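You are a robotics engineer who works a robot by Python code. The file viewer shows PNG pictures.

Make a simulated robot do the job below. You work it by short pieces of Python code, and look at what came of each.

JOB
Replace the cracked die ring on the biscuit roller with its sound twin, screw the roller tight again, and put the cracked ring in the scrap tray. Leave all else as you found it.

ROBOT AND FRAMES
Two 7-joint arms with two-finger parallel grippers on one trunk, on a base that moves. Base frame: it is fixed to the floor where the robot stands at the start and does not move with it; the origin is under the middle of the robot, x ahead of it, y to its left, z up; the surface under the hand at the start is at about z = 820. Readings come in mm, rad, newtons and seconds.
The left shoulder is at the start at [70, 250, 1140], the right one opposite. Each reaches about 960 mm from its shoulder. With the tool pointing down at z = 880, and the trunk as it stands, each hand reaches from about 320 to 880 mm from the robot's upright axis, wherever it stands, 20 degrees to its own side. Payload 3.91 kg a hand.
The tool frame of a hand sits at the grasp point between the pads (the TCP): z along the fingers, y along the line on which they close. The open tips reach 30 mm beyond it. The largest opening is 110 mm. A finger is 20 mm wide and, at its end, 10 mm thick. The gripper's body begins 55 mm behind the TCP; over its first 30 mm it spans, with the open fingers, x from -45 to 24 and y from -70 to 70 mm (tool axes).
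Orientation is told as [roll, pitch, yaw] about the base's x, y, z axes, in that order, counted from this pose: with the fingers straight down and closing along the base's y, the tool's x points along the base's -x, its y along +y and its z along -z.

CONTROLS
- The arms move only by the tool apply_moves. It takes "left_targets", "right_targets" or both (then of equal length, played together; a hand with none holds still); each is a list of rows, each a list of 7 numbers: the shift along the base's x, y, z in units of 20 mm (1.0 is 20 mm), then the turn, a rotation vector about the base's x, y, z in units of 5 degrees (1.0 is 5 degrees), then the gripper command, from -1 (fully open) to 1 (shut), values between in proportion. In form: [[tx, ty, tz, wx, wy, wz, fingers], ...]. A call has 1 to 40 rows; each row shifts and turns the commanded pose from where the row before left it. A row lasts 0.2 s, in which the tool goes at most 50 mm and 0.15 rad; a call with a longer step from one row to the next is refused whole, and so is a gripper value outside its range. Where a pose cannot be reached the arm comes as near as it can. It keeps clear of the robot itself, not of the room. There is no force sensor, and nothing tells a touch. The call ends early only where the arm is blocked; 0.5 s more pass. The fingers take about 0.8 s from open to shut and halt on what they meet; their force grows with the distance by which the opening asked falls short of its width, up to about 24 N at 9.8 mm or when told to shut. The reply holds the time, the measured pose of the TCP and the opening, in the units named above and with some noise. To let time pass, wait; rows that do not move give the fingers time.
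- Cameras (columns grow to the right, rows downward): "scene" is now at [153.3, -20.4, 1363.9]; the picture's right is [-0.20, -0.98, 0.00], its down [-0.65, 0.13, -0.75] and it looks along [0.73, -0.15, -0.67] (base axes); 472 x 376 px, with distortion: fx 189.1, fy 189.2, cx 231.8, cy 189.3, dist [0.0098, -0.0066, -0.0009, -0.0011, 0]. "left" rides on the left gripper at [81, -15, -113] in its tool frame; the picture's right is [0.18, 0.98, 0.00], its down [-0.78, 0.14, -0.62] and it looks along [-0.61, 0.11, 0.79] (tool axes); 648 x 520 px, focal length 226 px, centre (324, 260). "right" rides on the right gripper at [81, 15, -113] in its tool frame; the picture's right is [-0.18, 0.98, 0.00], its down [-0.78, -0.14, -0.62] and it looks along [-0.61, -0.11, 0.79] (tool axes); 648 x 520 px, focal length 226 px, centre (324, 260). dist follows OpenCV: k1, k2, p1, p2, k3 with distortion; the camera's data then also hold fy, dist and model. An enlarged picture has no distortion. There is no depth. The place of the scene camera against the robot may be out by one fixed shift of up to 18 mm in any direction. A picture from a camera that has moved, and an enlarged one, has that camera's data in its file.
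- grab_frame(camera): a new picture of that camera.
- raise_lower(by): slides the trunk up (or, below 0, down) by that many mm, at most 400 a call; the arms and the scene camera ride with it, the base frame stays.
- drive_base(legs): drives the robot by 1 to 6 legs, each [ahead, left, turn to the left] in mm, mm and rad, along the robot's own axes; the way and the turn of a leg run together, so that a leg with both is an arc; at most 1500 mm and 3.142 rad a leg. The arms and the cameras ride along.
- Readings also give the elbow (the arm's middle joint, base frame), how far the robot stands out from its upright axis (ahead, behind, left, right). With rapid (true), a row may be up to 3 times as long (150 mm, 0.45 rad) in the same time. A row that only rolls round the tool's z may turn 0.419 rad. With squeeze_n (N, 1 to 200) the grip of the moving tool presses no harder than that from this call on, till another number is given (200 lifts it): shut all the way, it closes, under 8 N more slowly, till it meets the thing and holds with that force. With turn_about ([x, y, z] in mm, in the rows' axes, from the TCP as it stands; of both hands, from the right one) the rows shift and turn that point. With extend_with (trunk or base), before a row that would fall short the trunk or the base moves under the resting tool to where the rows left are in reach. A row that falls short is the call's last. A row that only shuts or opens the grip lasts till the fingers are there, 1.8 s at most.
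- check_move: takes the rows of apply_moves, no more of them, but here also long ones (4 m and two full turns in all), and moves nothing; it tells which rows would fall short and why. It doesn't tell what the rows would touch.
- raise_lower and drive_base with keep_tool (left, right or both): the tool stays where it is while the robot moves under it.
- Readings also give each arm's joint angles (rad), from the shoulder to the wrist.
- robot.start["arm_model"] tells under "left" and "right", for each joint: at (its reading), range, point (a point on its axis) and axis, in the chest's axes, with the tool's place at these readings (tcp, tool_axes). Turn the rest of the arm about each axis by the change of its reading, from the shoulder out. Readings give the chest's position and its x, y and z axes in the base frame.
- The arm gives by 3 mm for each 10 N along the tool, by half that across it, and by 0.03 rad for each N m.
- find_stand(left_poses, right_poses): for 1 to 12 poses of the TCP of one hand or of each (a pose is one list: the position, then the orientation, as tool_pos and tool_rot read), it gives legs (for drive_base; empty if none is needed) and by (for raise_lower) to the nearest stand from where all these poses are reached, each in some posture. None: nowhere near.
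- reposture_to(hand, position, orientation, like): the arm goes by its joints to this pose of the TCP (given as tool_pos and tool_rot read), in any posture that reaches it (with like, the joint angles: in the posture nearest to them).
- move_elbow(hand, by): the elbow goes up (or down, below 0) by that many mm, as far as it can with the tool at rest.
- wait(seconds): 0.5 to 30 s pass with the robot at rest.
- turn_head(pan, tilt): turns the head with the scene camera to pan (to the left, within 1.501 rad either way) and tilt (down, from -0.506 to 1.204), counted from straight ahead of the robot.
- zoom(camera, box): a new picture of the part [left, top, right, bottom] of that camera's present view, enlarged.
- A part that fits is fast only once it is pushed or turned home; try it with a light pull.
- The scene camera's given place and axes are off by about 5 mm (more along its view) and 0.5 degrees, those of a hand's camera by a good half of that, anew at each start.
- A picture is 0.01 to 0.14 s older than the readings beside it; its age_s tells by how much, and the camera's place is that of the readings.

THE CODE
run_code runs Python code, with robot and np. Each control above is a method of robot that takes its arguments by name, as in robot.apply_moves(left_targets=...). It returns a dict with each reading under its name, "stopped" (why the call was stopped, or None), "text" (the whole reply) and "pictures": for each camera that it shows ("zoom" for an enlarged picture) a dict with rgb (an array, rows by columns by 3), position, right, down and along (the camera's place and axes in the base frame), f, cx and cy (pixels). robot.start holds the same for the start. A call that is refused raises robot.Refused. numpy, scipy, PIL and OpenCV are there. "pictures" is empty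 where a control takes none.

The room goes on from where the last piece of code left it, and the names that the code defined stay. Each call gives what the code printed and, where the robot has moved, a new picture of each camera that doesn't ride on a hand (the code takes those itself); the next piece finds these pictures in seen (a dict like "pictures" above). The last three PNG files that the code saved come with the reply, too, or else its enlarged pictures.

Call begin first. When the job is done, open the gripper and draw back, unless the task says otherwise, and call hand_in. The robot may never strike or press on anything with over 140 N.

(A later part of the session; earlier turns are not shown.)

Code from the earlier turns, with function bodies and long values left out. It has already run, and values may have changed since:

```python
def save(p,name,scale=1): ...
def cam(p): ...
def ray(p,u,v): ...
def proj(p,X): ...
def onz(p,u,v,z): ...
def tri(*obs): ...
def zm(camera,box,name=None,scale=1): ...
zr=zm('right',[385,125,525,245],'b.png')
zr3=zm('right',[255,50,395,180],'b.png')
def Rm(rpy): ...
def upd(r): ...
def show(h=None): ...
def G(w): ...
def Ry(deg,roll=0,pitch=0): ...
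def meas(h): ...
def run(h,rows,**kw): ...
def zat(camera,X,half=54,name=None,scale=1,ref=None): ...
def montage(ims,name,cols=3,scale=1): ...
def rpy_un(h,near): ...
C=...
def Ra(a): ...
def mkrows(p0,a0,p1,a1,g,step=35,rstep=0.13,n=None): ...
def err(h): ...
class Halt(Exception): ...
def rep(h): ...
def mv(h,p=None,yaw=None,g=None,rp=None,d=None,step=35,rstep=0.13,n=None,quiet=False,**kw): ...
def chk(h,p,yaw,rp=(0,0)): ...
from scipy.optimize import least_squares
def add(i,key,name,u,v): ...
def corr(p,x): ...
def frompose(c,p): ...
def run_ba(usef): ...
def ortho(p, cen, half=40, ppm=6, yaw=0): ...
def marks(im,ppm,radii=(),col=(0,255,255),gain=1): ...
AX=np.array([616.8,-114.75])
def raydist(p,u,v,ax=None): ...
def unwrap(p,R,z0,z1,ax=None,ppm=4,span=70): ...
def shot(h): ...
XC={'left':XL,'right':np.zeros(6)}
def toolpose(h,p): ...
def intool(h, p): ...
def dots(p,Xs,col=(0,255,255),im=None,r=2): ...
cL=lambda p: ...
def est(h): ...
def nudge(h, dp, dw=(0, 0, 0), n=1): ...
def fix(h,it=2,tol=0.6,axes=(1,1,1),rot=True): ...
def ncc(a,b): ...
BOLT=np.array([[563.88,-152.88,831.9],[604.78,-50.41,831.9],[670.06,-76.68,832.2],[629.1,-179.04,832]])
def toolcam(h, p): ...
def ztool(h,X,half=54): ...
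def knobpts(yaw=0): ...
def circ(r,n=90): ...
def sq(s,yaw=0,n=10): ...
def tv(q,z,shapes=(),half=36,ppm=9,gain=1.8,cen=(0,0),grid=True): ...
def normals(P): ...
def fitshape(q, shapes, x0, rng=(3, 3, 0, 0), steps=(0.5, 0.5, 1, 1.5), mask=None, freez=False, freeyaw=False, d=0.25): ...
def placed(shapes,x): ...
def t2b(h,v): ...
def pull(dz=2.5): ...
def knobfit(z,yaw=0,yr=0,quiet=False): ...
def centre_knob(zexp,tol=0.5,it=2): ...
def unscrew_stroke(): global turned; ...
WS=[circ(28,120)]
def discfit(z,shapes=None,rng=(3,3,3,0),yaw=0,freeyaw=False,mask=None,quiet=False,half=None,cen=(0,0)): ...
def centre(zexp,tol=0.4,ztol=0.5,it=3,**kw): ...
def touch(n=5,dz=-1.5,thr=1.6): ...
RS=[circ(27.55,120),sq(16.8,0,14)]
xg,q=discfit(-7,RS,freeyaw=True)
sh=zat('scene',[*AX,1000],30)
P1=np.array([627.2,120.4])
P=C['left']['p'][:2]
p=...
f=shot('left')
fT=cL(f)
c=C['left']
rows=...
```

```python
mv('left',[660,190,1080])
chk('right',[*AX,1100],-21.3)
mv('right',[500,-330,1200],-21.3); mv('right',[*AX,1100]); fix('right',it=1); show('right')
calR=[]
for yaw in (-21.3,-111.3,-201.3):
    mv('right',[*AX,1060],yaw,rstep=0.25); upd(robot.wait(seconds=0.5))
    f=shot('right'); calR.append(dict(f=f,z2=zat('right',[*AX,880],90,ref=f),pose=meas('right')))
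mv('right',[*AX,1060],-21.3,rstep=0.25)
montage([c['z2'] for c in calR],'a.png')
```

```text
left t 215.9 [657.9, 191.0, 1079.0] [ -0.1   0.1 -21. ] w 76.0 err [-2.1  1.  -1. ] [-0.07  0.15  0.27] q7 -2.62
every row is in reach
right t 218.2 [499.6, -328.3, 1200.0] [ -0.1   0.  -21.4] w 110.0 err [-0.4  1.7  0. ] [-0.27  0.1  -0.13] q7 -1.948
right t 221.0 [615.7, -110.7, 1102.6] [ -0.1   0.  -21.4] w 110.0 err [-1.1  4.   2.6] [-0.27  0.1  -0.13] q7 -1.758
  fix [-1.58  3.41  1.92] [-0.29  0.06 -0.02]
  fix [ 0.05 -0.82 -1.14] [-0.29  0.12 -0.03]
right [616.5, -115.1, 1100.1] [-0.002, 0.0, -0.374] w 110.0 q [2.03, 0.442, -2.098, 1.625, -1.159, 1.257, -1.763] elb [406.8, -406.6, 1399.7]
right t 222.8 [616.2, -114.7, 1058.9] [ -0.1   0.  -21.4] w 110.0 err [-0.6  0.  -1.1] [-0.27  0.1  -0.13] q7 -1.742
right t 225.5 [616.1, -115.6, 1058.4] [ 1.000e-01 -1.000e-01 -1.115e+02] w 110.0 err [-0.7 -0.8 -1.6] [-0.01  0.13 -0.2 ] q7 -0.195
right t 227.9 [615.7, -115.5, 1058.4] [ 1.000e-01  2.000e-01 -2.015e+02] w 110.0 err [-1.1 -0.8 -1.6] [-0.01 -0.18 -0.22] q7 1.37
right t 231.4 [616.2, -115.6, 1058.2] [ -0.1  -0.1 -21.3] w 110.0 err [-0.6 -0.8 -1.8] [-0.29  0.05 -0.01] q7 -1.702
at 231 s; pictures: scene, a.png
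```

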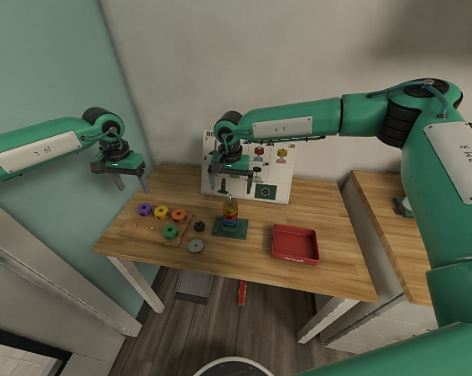

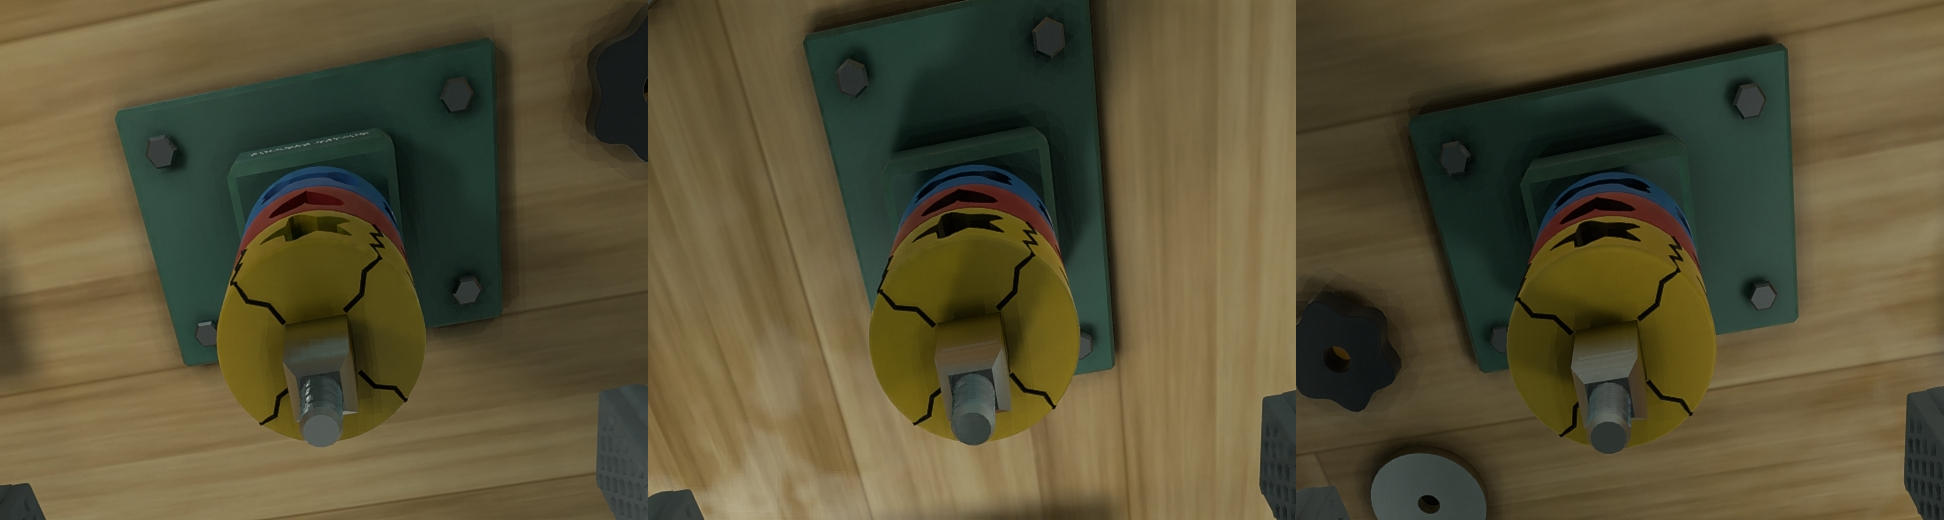

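```python
PT=dict(FR=BOLT[0],FL=BOLT[1],BL=BOLT[2],BR=BOLT[3],S=np.array([*AX,1008.3]),K=np.array([*AX,1020.2]))
oR=[(calR[0]['z2'],k,uv) for k,uv in dict(FR=(161,152),FL=(457,94),BL=(467,291),S=(321,430)).items()]
oR+=[(calR[1]['z2'],k,(uv[0]-648,uv[1])) for k,uv in dict(FL=(851,77),BL=(1049,36),S=(973,429)).items()]
oR+=[(calR[2]['z2'],k,(uv[0]-1296,uv[1])) for k,uv in dict(BL=(1454,158),BR=(1750,100),FR=(1762,296),S=(1608,437)).items()]
oR+=[(zr,k,uv) for k,uv in dict(K=(488,411),FR=(173,114),FL=(398,168),BR=(105,269)).items()]
def res(x):
    out=[]
    for p,k,uv in oR:
        q=corr(p,x); out+=list((proj(q,PT[k])[0]-uv)/p['f']*np.linalg.norm(PT[k]-q['position']))
    return np.r_[out,x[:3]/10,x[3:]/0.8]
s=least_squares(res,np.zeros(6)); XR=s.x; XC['right']=XR; print(XR.round(2),np.sqrt(np.mean(s.fun**2)))
cR=lambda p: corr(p,XR)
f=shot('right'); 
# tray corners from the first right view and the last left view
tr=cR(zr3)
print('tray rim corner',tri((tr,442,485),(fT,287/1.5,231/1.5)),tri((tr,537,155),(fT,270/1.5,30/1.5)),tri((tr,107,405),(fT,78/1.5,186/1.5)))
montage([ortho(tr,[485,-328,855],120,2.5),ortho(cR(f),[485,-328,855],120,2.5),ortho(fT,[485,-328,855],120,2.5)],'a.png')
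```

```text
[ 0.43  0.41  0.73 -0.24 -0.19  0.24] 0.9945455671646064
tray rim corner (array([ 570.6, -279.7,  859. ]), [0.2, 0.2]) (array([ 455.7, -230.7,  847.2]), [1.0, 1.0]) (array([ 510. , -422.3,  861.7]), [0.2, 0.2])
at 231 s; pictures: a.png
```

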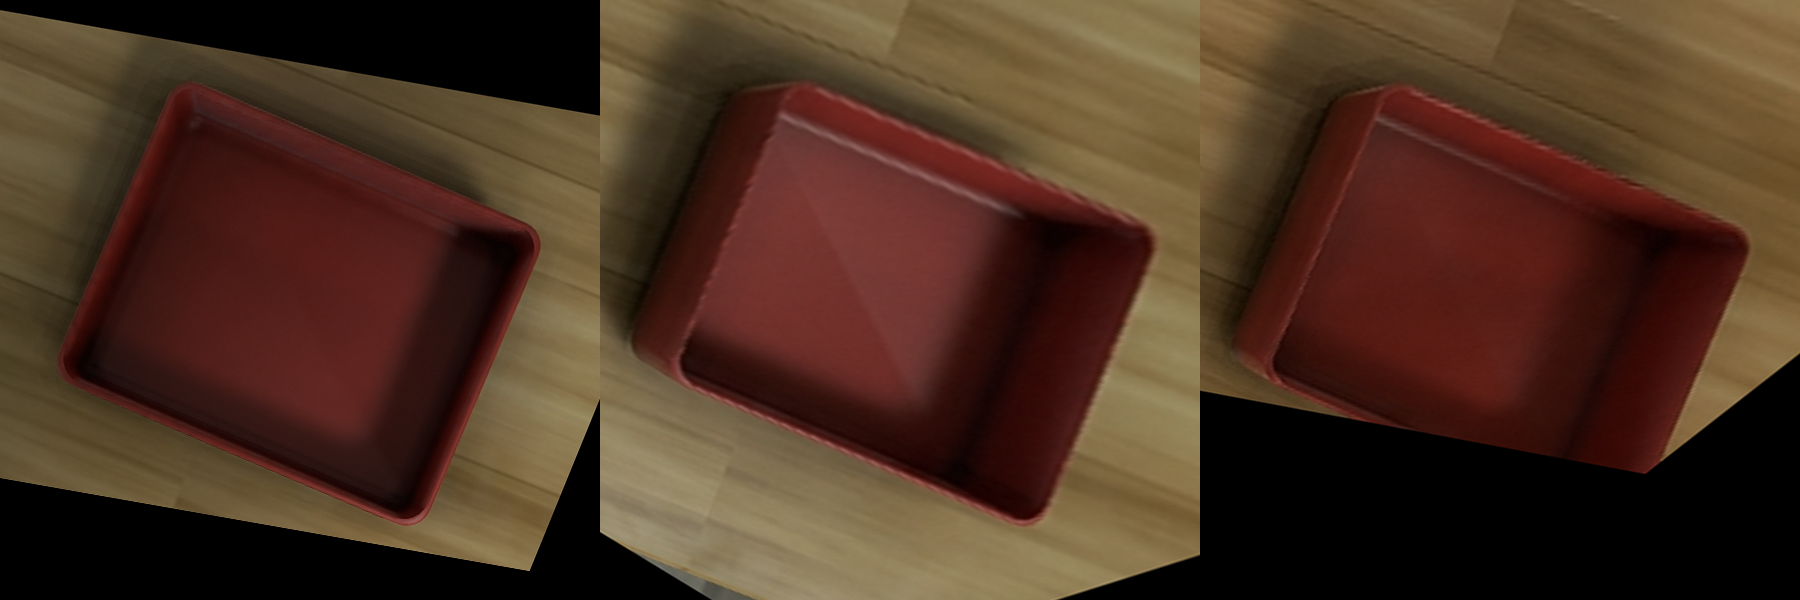

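```python
def discfit(z,shapes=None,rng=(3,3,3,0),yaw=0,freeyaw=False,mask=None,quiet=False,half=None,cen=(0,0),h='left',freez=True):
    shapes=WS if shapes is None else shapes
    half=half or int(max(54,226*38/np.hypot(82,121-z)+4))
    q=ztool(h,[cen[0],cen[1],z],half)
    x,s=fitshape(q,shapes,[cen[0],cen[1],z,yaw],rng=rng,steps=(0.75,0.75,1.5,2),freez=freez,freeyaw=freeyaw,mask=mask)
    if not quiet: print('  in tool',x.round(2),round(s,2))
    return x,q
mv('right',[*AX,1060],g=G(74)); mv('right',[*AX,1000],step=20); fix('right',it=1)
mv('right',[*AX,968],step=10); fix('right',it=2)
x,q=discfit(-7,[circ(27.55,120)],h='right')
montage([q,tv(q,x[2],placed(RS,x),gain=1.5),zat('scene',[*AX,960],30)],'a.png',cols=3)
```

```text
right t 232.1 [616.5, -115.1, 1058.2] [ -0.1   0.1 -21.3] w 73.9 err [-0.3 -0.3 -1.8] [-0.25  0.16 -0.01] q7 -1.702
right t 233.1 [616.2, -116.6, 999.6] [ -0.1   0.1 -21.3] w 73.9 err [-0.6 -1.8 -0.4] [-0.25  0.16 -0.01] q7 -1.684
  fix [-0.46 -1.89 -0.68] [-0.2   0.17 -0.  ]
  fix [ 0.47 -0.28 -1.49] [-0.2   0.17  0.  ]
right t 235.5 [618.1, -113.8, 967.5] [  0.4   0.1 -21.3] w 73.9 err [ 1.3  1.  -0.5] [0.26 0.02 0.04] q7 -1.684
  fix [ 1.31  0.63 -0.26] [0.25 0.08 0.01]
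  fix [-1.05 -0.53 -0.65] [0.25 0.07 0.04]
  fix [-0.31  0.28 -0.78] [-0.29 -0.22 -0.02]
  in tool [ 0.25 -0.31 -5.99  0.  ] 1.42
at 236 s; pictures: scene, a.png
```

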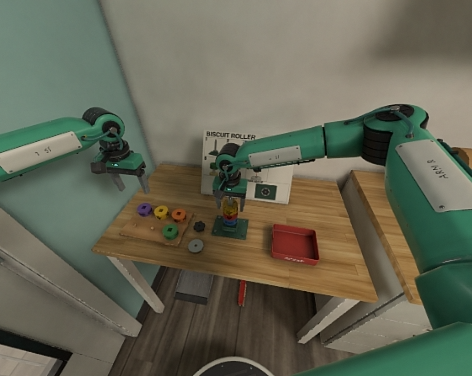

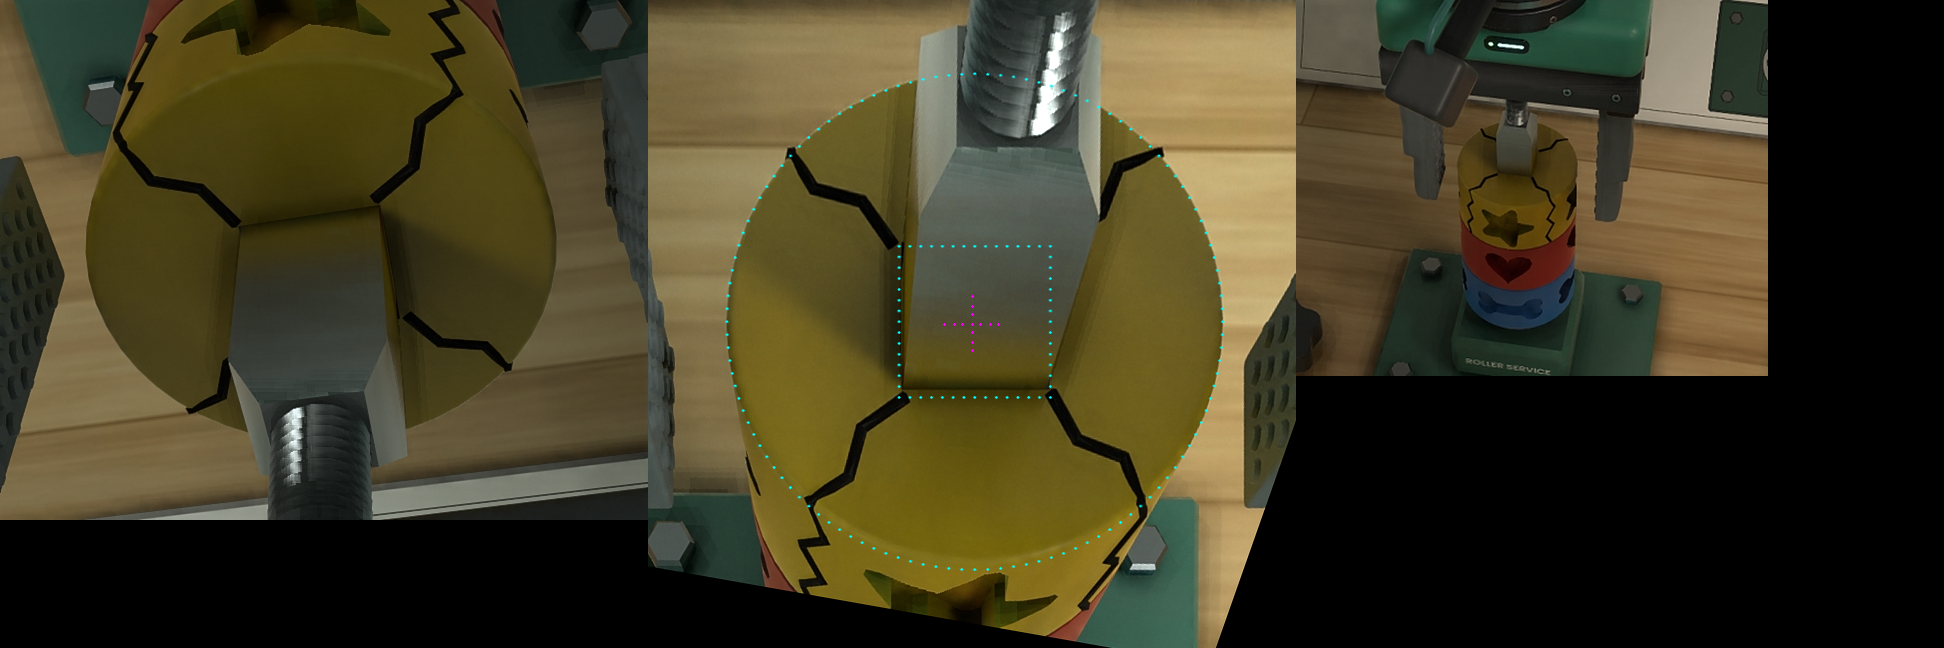

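```python
mv('right',g=1,n=1); upd(robot.wait(seconds=0.5)); rep('right')
mv('right',d=[0,0,8],step=3); s1_=zat('scene',[*AX,960],30)
assert abs(err('right')[0][2])<4
mv('right',d=[0,0,22],step=4)
assert abs(err('right')[0][2])<4
mv('right',d=[0,0,30],step=4)
assert abs(err('right')[0][2])<4
mv('right',d=[0,0,25],step=5); mv('right',[*AX,1085],step=15)
x,q=discfit(-7,RS,h='right',freeyaw=True)
montage([s1_,zat('scene',[*AX,1000],36),q],'a.png',cols=3)
```

```text
right t 237.4 [618.3, -114.9, 968.6] [ -0.1  -0.2 -21.4] w 54.9 err [ 1.5 -0.2  0.6] [-0.35 -0.11 -0.07] q7 -1.674
right t 237.9 [618.3, -114.9, 968.6] [ -0.1  -0.2 -21.4] w 54.9 err [ 1.5 -0.2  0.6] [-0.35 -0.11 -0.07] q7 -1.674
right t 238.8 [616.1, -113.4, 977.4] [ -0.1  -0.1 -21.4] w 54.9 err [-0.7  1.3  1.4] [-0.31 -0.   -0.07] q7 -1.676
right t 240.4 [616.5, -114.8, 998.2] [ -0.1  -0.1 -21.4] w 54.9 err [-0.3 -0.   0.2] [-0.31 -0.   -0.07] q7 -1.677
right t 242.2 [616.3, -114.4, 1029.7] [ -0.1  -0.2 -21.4] w 54.9 err [-0.5  0.3  1.7] [-0.35 -0.11 -0.07] q7 -1.686
right t 243.6 [616.8, -115.1, 1053.3] [ -0.1  -0.1 -21.4] w 54.9 err [ 0.  -0.3  0.3] [-0.31 -0.   -0.07] q7 -1.691
right t 244.5 [616.4, -113.6, 1085.8] [ -0.1  -0.2 -21.4] w 54.9 err [-0.4  1.2  0.8] [-0.35 -0.11 -0.07] q7 -1.7
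  in tool [ 0.73 -1.05 -7.73  0.89] 1.72
at 245 s; pictures: scene, a.png
```

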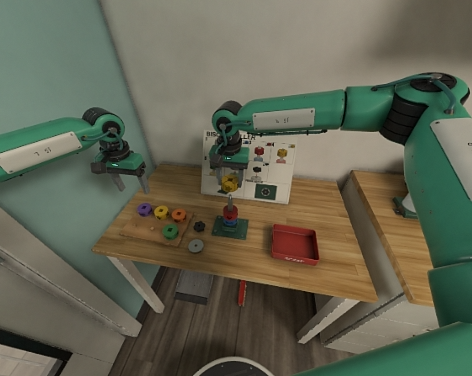

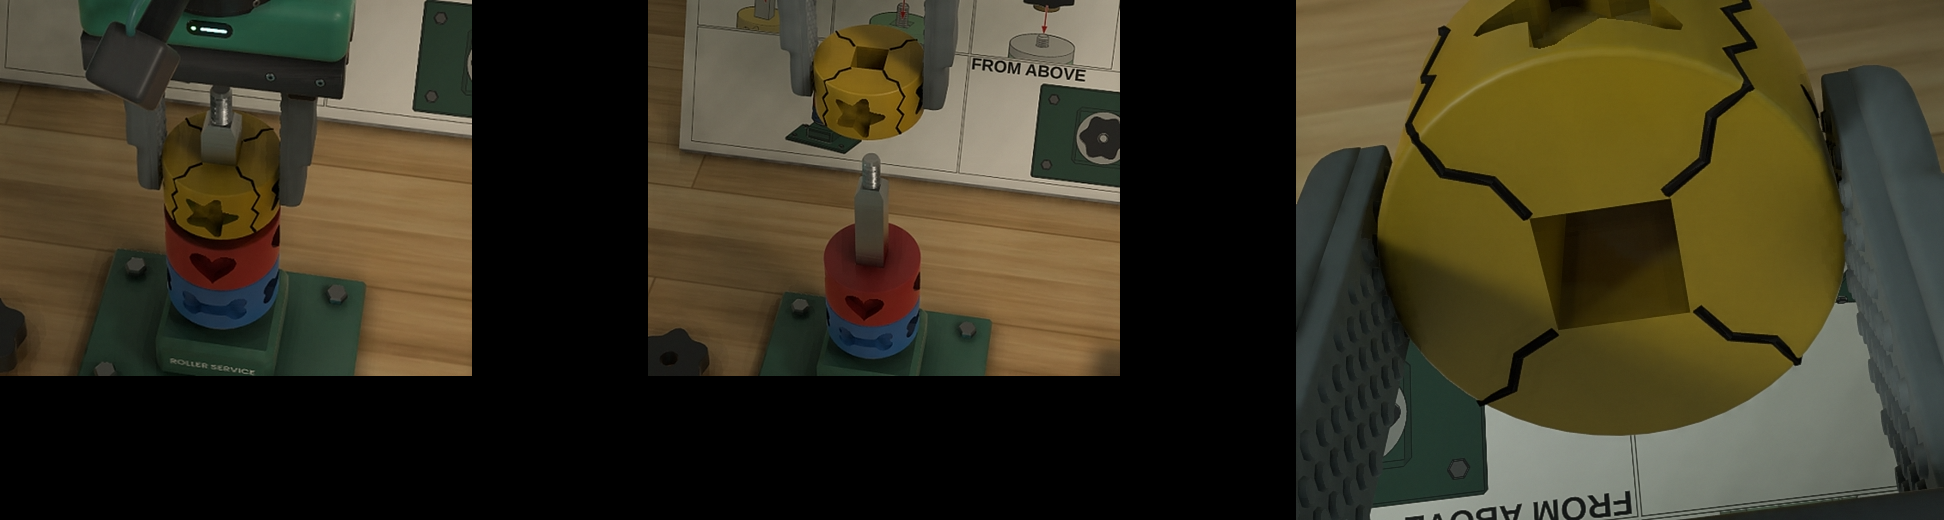

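```python
TP=np.array([483.,-327.])
mv('right',[*TP,1085]); mv('right',[*TP,910],step=30); fix('right',it=1); show('right')
mv('right',[*TP,868],step=10)
def touch(h='left',n=5,dz=-1.5,thr=1.6):
    for i in range(n):
        mv(h,d=[0,0,dz],quiet=True); p,_,_=est(h); e=p[2]-C[h]['p'][2]; print('  z',p.round(2),'lag',round(e,2))
        if e>thr: return e
    return None
e=touch('right',n=8,dz=-2,thr=2.6)
montage([shot('right'),zat('scene',[*TP,850],40)],'a.png',cols=2,scale=1.2)
```

```text
right t 246.7 [482.2, -326.1, 1087.2] [ -0.1  -0.1 -21.4] w 54.9 err [-0.8  0.9  2.2] [-0.31 -0.   -0.07] q7 -1.848
right t 248.4 [484.3, -325.5, 910.1] [  0.   -0.1 -21.4] w 54.9 err [1.3 1.5 0.1] [-0.2  -0.04 -0.07] q7 -1.787
  fix [ 0.91  0.95 -0.12] [-0.25 -0.1  -0.04]
  fix [ 0.04  0.24 -0.2 ] [-0.26 -0.12 -0.03]
right [483.8, -326.6, 911.1] [0.0, -0.002, -0.373] w 54.9 q [1.688, 1.084, -2.11, 2.044, -1.737, 1.157, -1.789] elb [271.0, -594.8, 1251.8]
right t 250.7 [484.0, -328.6, 869.2] [  0.3  -0.1 -21.3] w 54.9 err [ 1.  -1.6  1.2] [ 0.14 -0.12  0.04] q7 -1.778
  z [ 482.25 -327.79  866.31] lag 0.31
  z [ 481.65 -327.9   866.05] lag 2.05
  z [ 482.94 -326.91  862.26] lag 0.26
  z [ 482.88 -326.95  862.16] lag 2.16
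  z [ 482.53 -326.93  862.08] lag 4.08
at 253 s; pictures: scene, a.png
```

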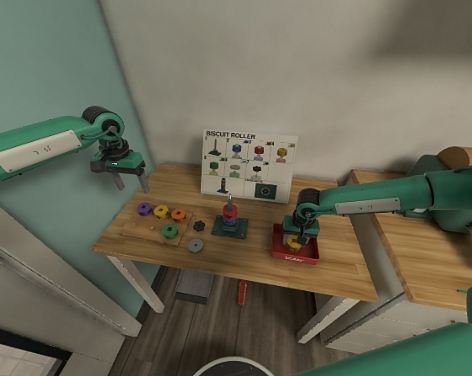

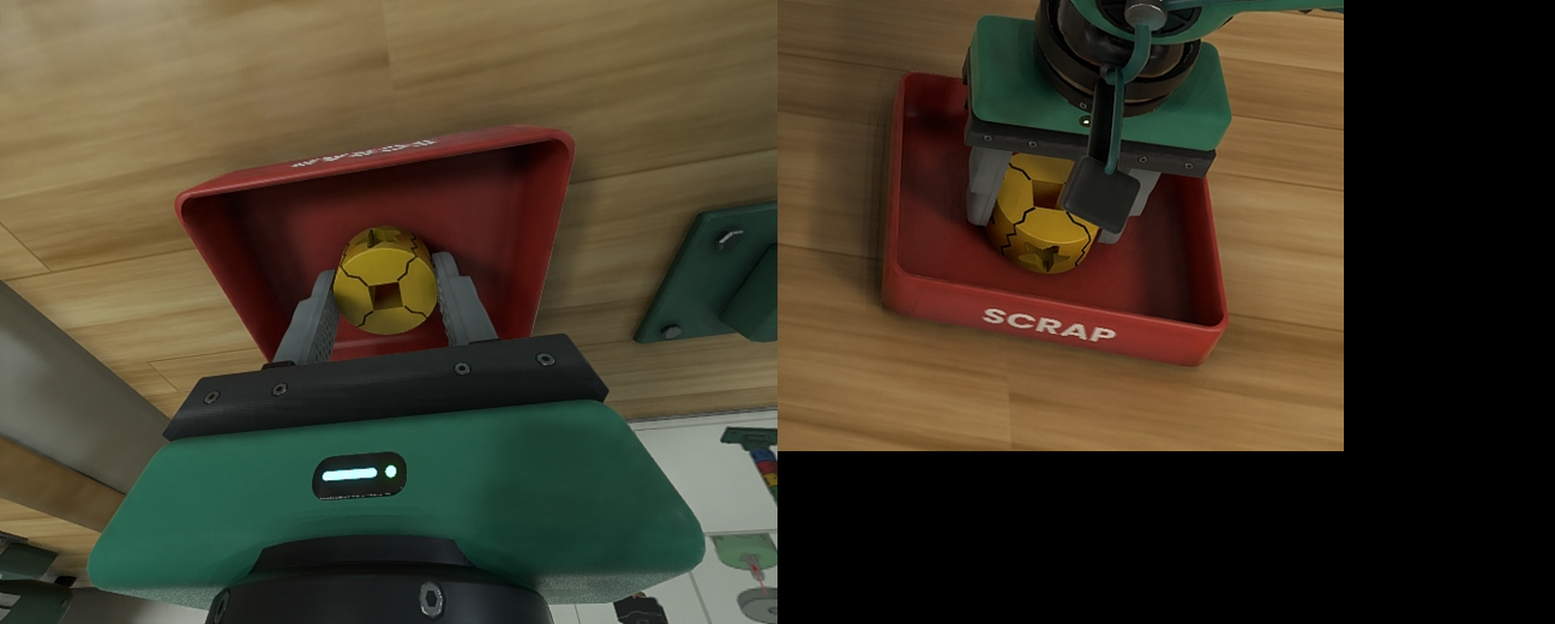

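```python
mv('right',d=[0,0,3.5],quiet=True); mv('right',g=G(76),n=1); upd(robot.wait(seconds=0.5))
mv('right',[*TP,920],step=15); mv('right',[490,-370,1150])
st=zat('scene',[*TP,850],40)
YP=np.array([733.4,160.2])
mv('left',[*YP,1000],65.4,g=G(74),rstep=0.2); mv('left',[*YP,925]); fix('left',it=1); show('left')
p,_,_=est('left'); x,q=discfit(862-p[2],RS,rng=(3,3,1.5,2),freeyaw=True); print(p+t2b('left',x[:3]))
montage([q,tv(q,x[2],placed(RS,x),gain=1.3),st],'a.png',cols=3)
```

```text
right t 253.9 [483.1, -328.5, 862.1] [  0.3  -0.1 -21.3] w 75.9 err [ 0.1 -1.5  0.6] [ 0.12 -0.17 -0.01] q7 -1.775
right t 255.8 [481.5, -327.5, 921.5] [  0.3  -0.1 -21.3] w 75.9 err [-1.5 -0.5  1.5] [ 0.12 -0.17 -0.01] q7 -1.801
right t 258.3 [488.1, -368.4, 1151.9] [  0.3  -0.1 -21.3] w 75.9 err [-1.9  1.6  1.9] [ 0.12 -0.17 -0.01] q7 -1.977
Traceback (most recent call last):
  File "code43", line 6, in <module>
    mv('left',[*YP,1000],65.4,g=G(74),rstep=0.2); mv('left',[*YP,925]); fix('left',it=1); show('left')
    ~~^^^^^^^^^^^^^^^^^^^^^^^^^^^^^^^^^^^^^^^^^^
  File "code11", line 28, in mv
    r=upd(robot.apply_moves(**{h+'_targets':rows[i:i+40]},**kw))
          ~~~~~~~~~~~~~~~~~^^^^^^^^^^^^^^^^^^^^^^^^^^^^^^^^^^^^
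Refused: row 1 steps farther than a row can; nothing moved
at 258 s; pictures: scene, 493_zoom.png
```

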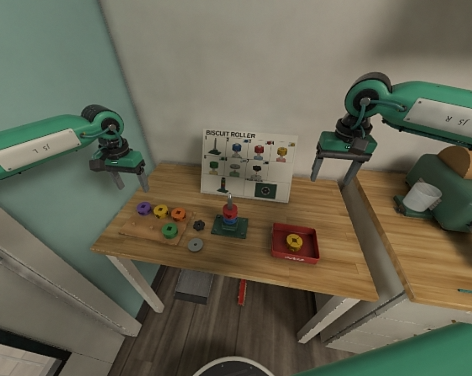

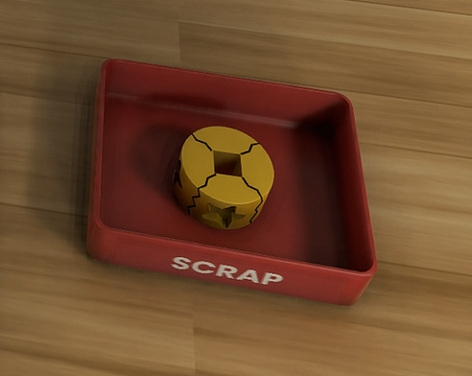

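```python
mv('left',[*YP,1000],65.4,g=G(74)); mv('left',[*YP,925]); fix('left',it=1); show('left')
p,_,_=est('left'); x,q=discfit(862-p[2],RS,rng=(3,3,1.5,2),freeyaw=True); print(p+t2b('left',x[:3]))
montage([q,tv(q,x[2],placed(RS,x),gain=1.3),shot('left')],'a.png',cols=3)
```

```text
left t 261.1 [731.2, 163.0, 998.3] [-0.1 -0.2 65.7] w 73.8 err [-2.2  2.8 -1.7] [ 0.11 -0.18  0.32] q7 -1.248
left t 262.1 [729.9, 161.0, 922.5] [-0.2 -0.2 65.4] w 73.8 err [-3.5  0.8 -2.5] [ 0.08 -0.23 -0.03] q7 -1.267
  fix [-3.05  0.94 -2.3 ] [ 0.05 -0.23  0.01]
  fix [-0.58 -0.02  0.28] [-0.   -0.28  0.06]
left [733.4, 160.0, 926.1] [-0.005, -0.001, 1.142] w 73.8 q [1.435, 0.396, -1.674, 1.11, -1.621, 1.37, -1.274] elb [443.4, 386.7, 1190.9]
  in tool [  0.07  -0.95 -61.42  -0.11] 1.75
[733.71466665 159.85541057 863.85677765]
at 263 s; pictures: scene, a.png
```

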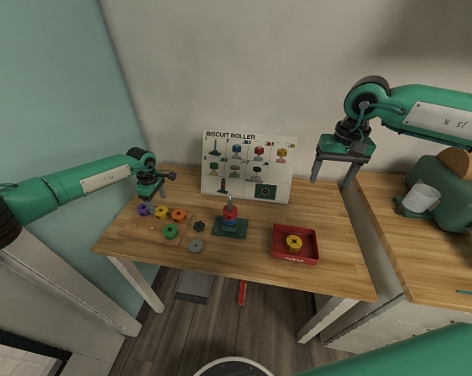

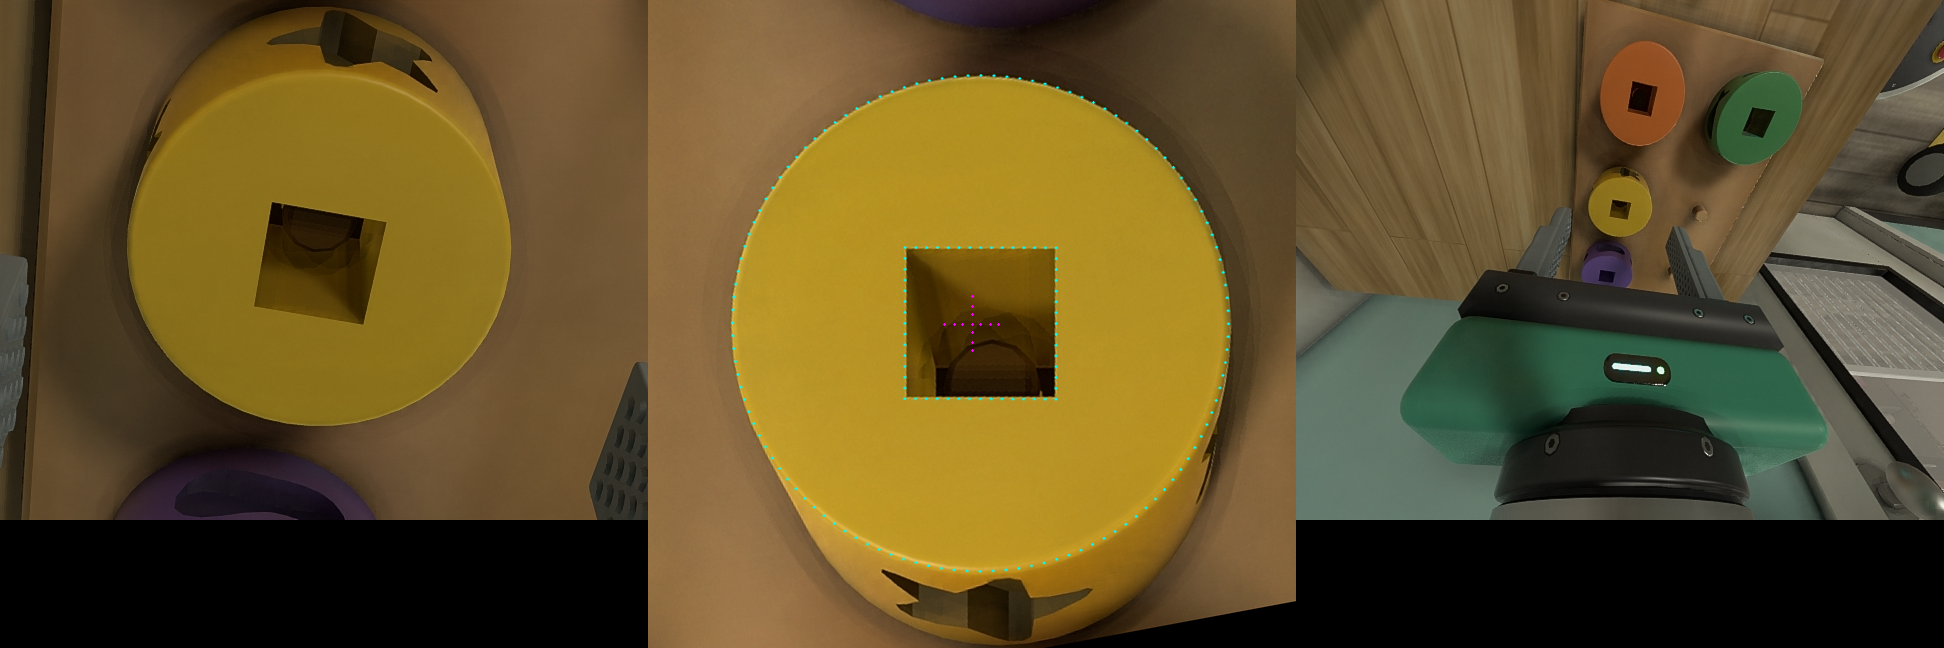

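```python
mv('left',[*YP,870],step=15)
x,q=centre(-7,shapes=RS,rng=(3,3,1.5,2),freeyaw=True,ztol=0.9,tol=0.5); print(est('left')[0])
mv('left',g=1,n=1); upd(robot.wait(seconds=0.5)); rep('left')
x,q=discfit(-7,RS,freeyaw=True)
mv('left',d=[0,0,24],step=5); mv('left',[*YP,960],step=20)
xy_,q=discfit(-7,RS,freeyaw=True)
montage([q,tv(q,xy_[2],placed(RS,xy_),gain=1.3),zat('scene',[*YP,900],40)],'a.png',cols=3)
```

```text
left t 263.9 [734.2, 161.8, 869.8] [-0.3 -0.2 65.4] w 73.8 err [ 0.8  1.6 -0.2] [ 0.04 -0.33  0.03] q7 -1.307
  in tool [-0.88  0.36 -7.5  -0.24] 1.83
  in tool [-0.72  0.28 -7.25  0.09] 1.84
  in tool [ 0.05 -0.42 -6.7  -0.2 ] 1.78
[732.33245036 160.01124136 869.96907101]
left t 265.8 [731.9, 160.0, 870.1] [-0.1  0.1 65.6] w 55.2 err [-1.5 -0.2  0.1] [-0.1  -0.08  0.2 ] q7 -1.306
left t 266.3 [732.0, 160.1, 870.1] [-0.1  0.1 65.6] w 55.2 err [-1.4 -0.1  0.1] [-0.1  -0.08  0.2 ] q7 -1.306
  in tool [ 1.9  -0.2  -7.86 -0.27] 1.73
left t 267.8 [733.6, 158.9, 894.1] [-0.1  0.1 65.6] w 55.2 err [ 0.2 -1.3  0.1] [-0.1  -0.08  0.2 ] q7 -1.29
left t 269.1 [734.5, 161.7, 958.8] [-0.1  0.1 65.6] w 55.2 err [ 1.1  1.5 -1.2] [-0.1  -0.08  0.2 ] q7 -1.271
  in tool [ 2.05 -0.12 -8.11  0.01] 1.59
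at 269 s; pictures: scene, a.png
```

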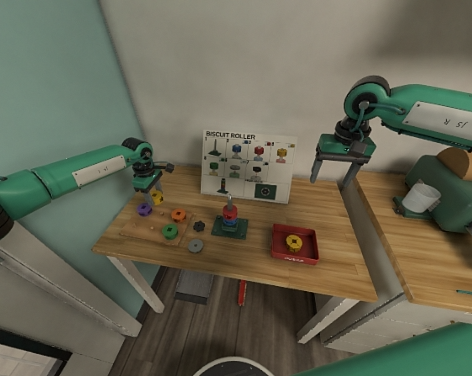

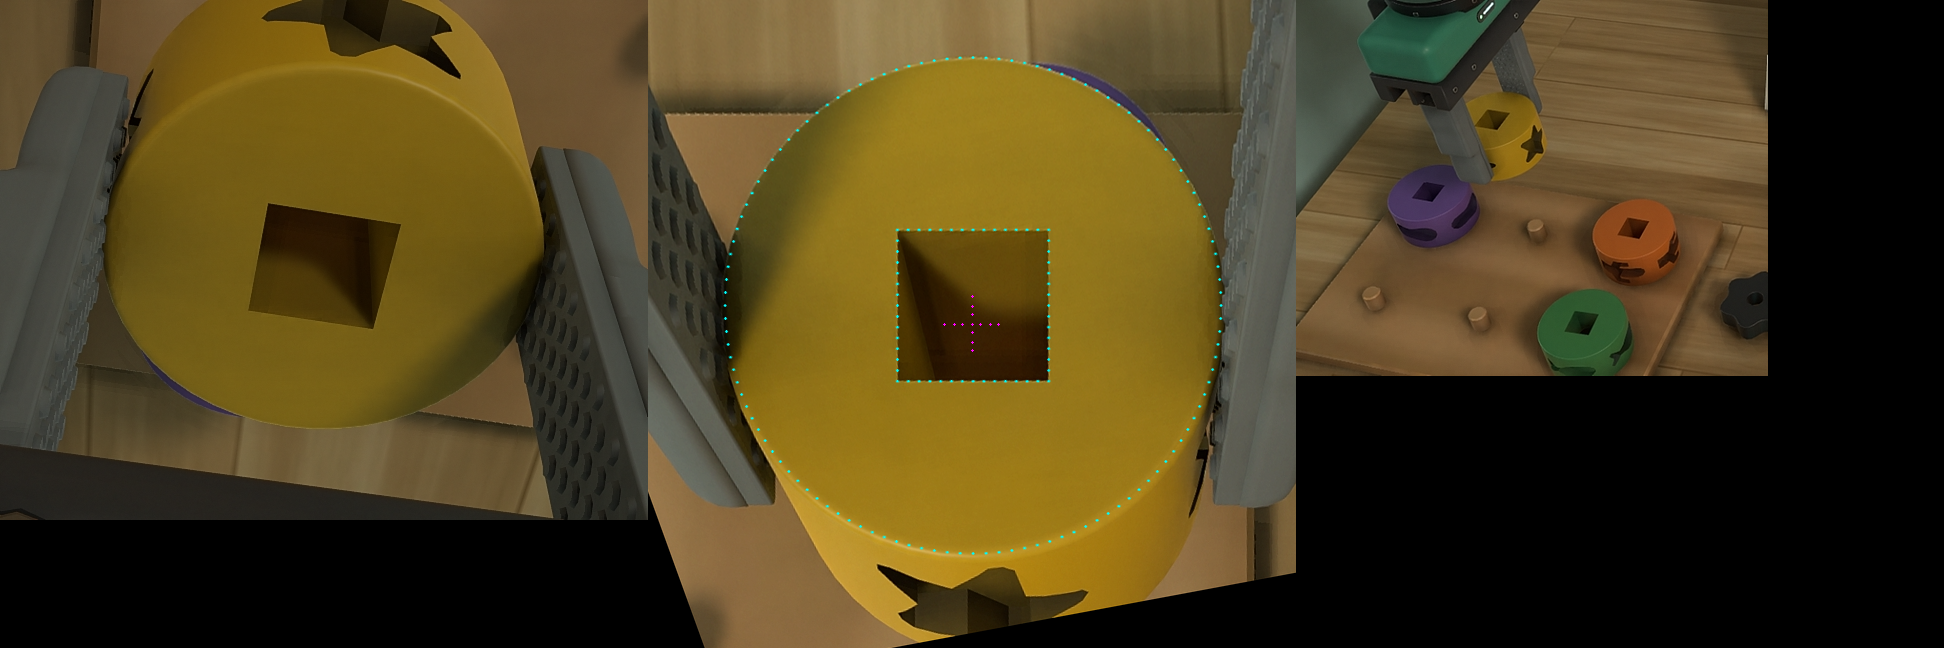

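```python
mv('left',[*YP,1085],step=30); mv('left',[680,20,1085],-21.3)
off=np.array([1.3,-0.1,0]); T=AX-t2b('left',off)[:2]
mv('left',[*T,1085]); mv('left',[*T,1053],step=12); fix('left',it=2)
xy_,q=discfit(-7,RS,freeyaw=True)
def stackview(zs=(930.7,900.7),half=70):
    p,_,_=est('left'); q=ztool('left',[-15,0,zs[0]-p[2]],half)
    a=np.radians(C['left']['a'][2]); d=AX-p[:2]; c=np.array([d[0]*np.cos(a)+d[1]*np.sin(a),-d[0]*np.sin(a)+d[1]*np.cos(a)])
    return dots(q,[[*(c+v),z-p[2]] for z in zs for v in circ(28,90)],r=1)
ia=stackview(); sa=zat('scene',[*AX,1010],30)
mv('left',[*T,1032],step=4); fix('left',it=0)
montage([ia,sa,zat('scene',[*AX,1000],30)],'a.png',cols=3)
```

```text
left t 270.5 [732.4, 159.6, 1084.6] [-0.1  0.1 65.6] w 55.2 err [-1.  -0.6 -0.4] [-0.1  -0.08  0.2 ] q7 -1.257
left t 273.3 [682.2, 20.0, 1085.7] [ -0.2   0.1 -21.2] w 55.2 err [2.2 0.  0.7] [-0.12  0.17  0.1 ] q7 -2.505
left t 274.8 [615.5, -115.6, 1084.5] [ -0.2   0.1 -21.1] w 55.2 err [-0.1 -1.4 -0.5] [-0.12  0.17  0.16] q7 -2.281
left t 275.8 [617.4, -114.6, 1051.8] [ -0.2   0.1 -21.1] w 55.2 err [ 1.8 -0.4 -1.2] [-0.12  0.17  0.16] q7 -2.279
  fix [ 0.77  0.09 -2.2 ] [-0.11  0.27  0.15]
  fix [-0.22 -0.21  0.89] [-0.17  0.21  0.16]
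  fix [-1.04 -0.29 -0.17] [ 0.29 -0.31 -0.37]
  in tool [ 1.95 -0.09 -7.96 -0.09] 1.86
left t 278.7 [614.5, -114.3, 1032.7] [  0.4  -0.1 -21.7] w 55.2 err [-1.1 -0.1  0.7] [ 0.33 -0.25 -0.36] q7 -2.279
  fix [-1.09 -0.83  0.69] [ 0.33 -0.23 -0.35]
at 279 s; pictures: scene, a.png
```

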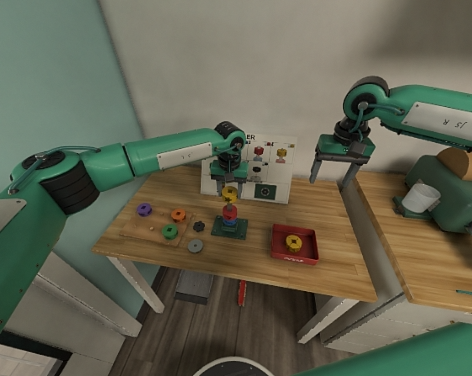

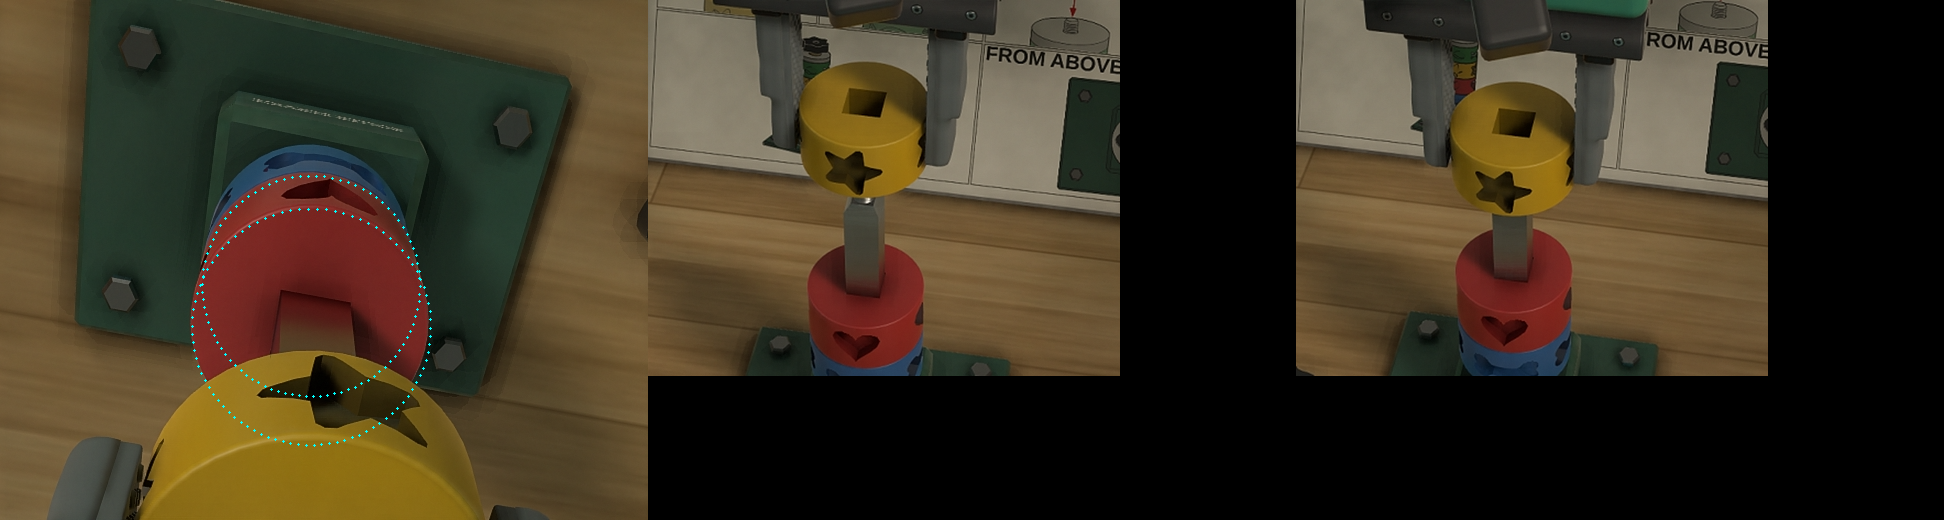

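```python
nudge('left',[0.7,0.5,0],[-0.1,0.1,0.3])
def slide(h,zt,dz=5,thr=3.0):
    while C[h]['p'][2]>zt+1e-6:
        z=max(zt,C[h]['p'][2]-dz); mv(h,[*C[h]['p'][:2],z],step=2.6,quiet=True)
        p,_,_=est(h); lag=p[2]-z; print('  z',z,(p-C[h]['p']).round(1),err(h)[1])
        if lag>thr: print('  lagging'); return False
    return True
ok=slide('left',1000)
x,q=discfit(-7,RS,freeyaw=True)
montage([q,zat('scene',[*AX,975],30)],'a.png',cols=2,scale=1.3)
```

```text
z 1027.0 [ 0.8 -0.1  1.6] [ 0.37 -0.14  0.33]
  z 1022.0 [ 0.5 -0.3  0.3] [ 0.37 -0.14  0.33]
  z 1017.0 [1.1 0.9 1.5] [ 0.37 -0.14  0.33]
  z 1012.0 [-0.3 -0.1  0.4] [ 0.35 -0.2   0.33]
  z 1007.0 [ 0.8 -0.3  1.1] [ 0.37 -0.14  0.22]
  z 1002.0 [ 1.7 -0.1  0.6] [ 0.37 -0.14  0.33]
  z 1000 [-0.1 -0.1 -0.6] [ 0.37 -0.14  0.33]
  in tool [ 2.07 -0.1  -8.14  0.06] 1.56
at 284 s; pictures: scene, a.png
```

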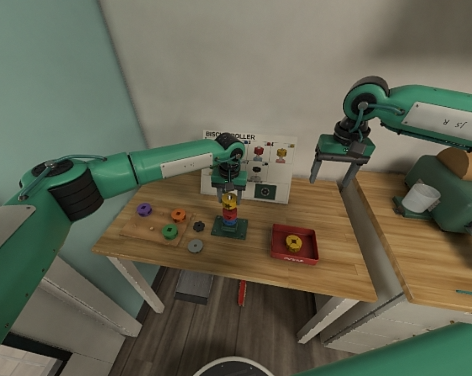

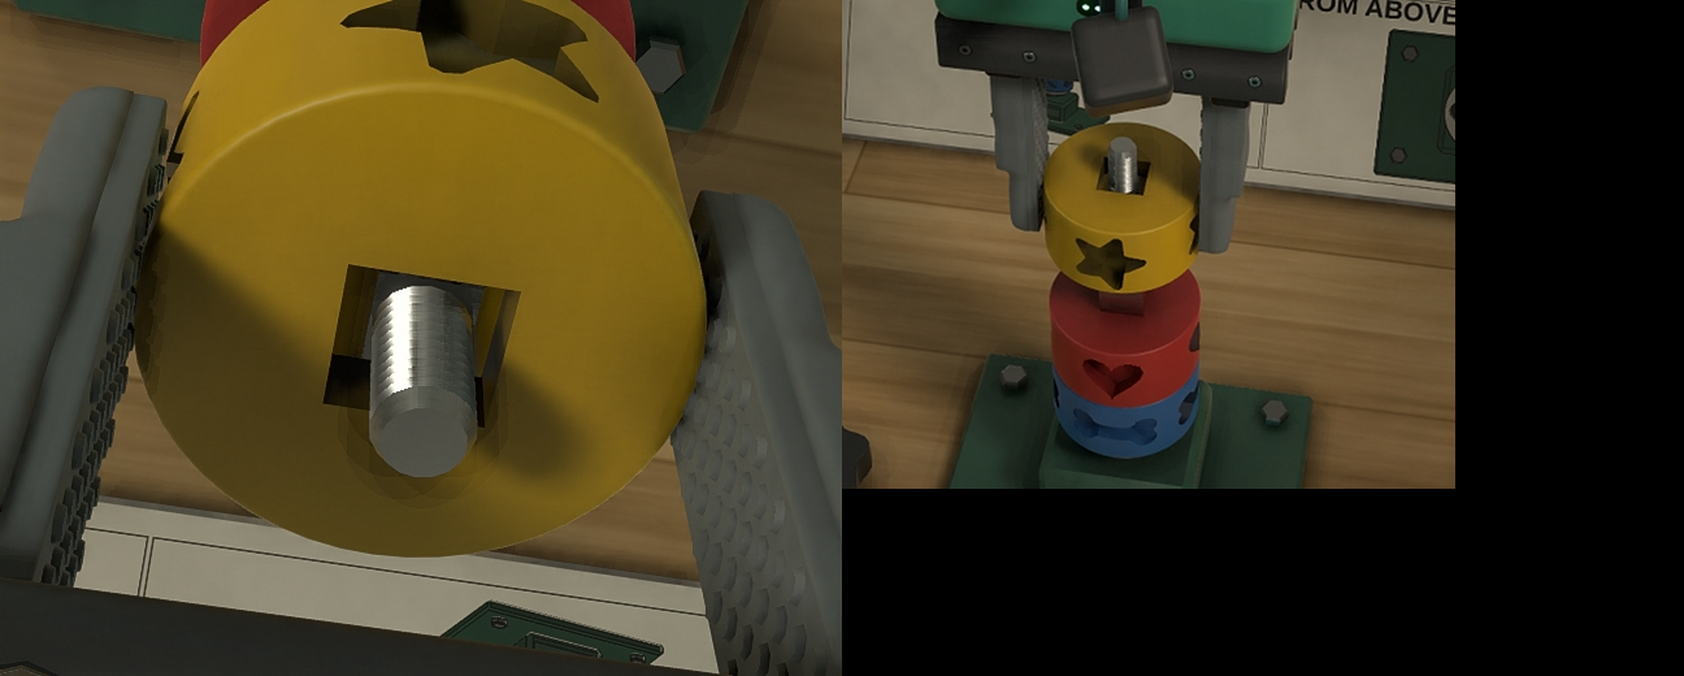

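```python
ok=slide('left',970); assert ok
e=touch(n=5,dz=-1.5,thr=2.5); p,_,_=est('left'); assert p[2]<970.5
mv('left',d=[0,0,2.5],quiet=True); mv('left',g=G(74),n=1); upd(robot.wait(seconds=0.5))
sa=zat('scene',[*AX,950],30)
mv('left',[*T,1010],step=12); mv('left',[*T,1075],step=25)
sb=zat('scene',[*AX,950],30)
G1=np.array([625.5,120.8])
mv('left',[*G1,1075]); mv('left',[*G1,915],step=30); fix('left',it=1)
p,_,_=est('left'); x,q=discfit(862-p[2],RS,rng=(3,3,1.5,2),freeyaw=True); print(p+t2b('left',x[:3]))
montage([sa,sb,tv(q,x[2],placed(RS,x),gain=1.3)],'a.png',cols=3)
```

```text
z 995.0 [0.8 0.2 0.2] [ 0.37 -0.14  0.33]
  z 990.0 [ 0.3 -0.3  0.7] [ 0.37 -0.14  0.33]
  z 985.0 [ 0.4 -0.9  0.4] [ 0.37 -0.14  0.22]
  z 980.0 [-0.2 -0.3  1.5] [ 0.31 -0.31  0.1 ]
  z 975.0 [-0.2 -0.3  2.6] [ 0.32 -0.12  0.16]
  z 970 [1.1 0.1 1.2] [ 0.28 -0.23  0.16]
  z [ 616.52 -114.76  969.18] lag 0.68
  z [ 615.37 -113.7   968.38] lag 1.38
  z [ 615.45 -113.7   967.99] lag 2.49
  z [ 615.43 -113.75  968.41] lag 4.41
left t 292.4 [616.9, -113.8, 968.8] [  0.2   0.1 -21.1] w 73.9 err [1.3 0.4 2.3] [ 0.23 -0.03  0.16] q7 -2.29
left t 294.1 [616.8, -113.4, 1012.3] [  0.2   0.1 -21.1] w 73.9 err [1.2 0.8 2.3] [ 0.23 -0.03  0.16] q7 -2.283
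left t 295.3 [617.1, -114.7, 1076.7] [  0.2   0.1 -21.1] w 73.9 err [ 1.5 -0.5  1.7] [ 0.23 -0.03  0.16] q7 -2.283
left t 297.2 [626.3, 120.2, 1075.8] [  0.1  -0.1 -21.1] w 73.9 err [ 0.8 -0.6  0.8] [ 0.09 -0.09  0.16] q7 -2.449
left t 298.8 [628.2, 121.9, 916.6] [  0.1  -0.1 -21.1] w 73.9 err [2.7 1.1 1.6] [ 0.09 -0.09  0.16] q7 -2.463
  fix [2.63 1.53 0.82] [ 0.16 -0.09  0.14]
  fix [-0.72 -0.48  0.15] [ 0.11 -0.07  0.13]
  in tool [-7.700e-01 -7.100e-01 -5.198e+01  3.000e-02] 1.47
[623.81027515 119.93831618 863.17012546]
at 299 s; pictures: scene, a.png
```

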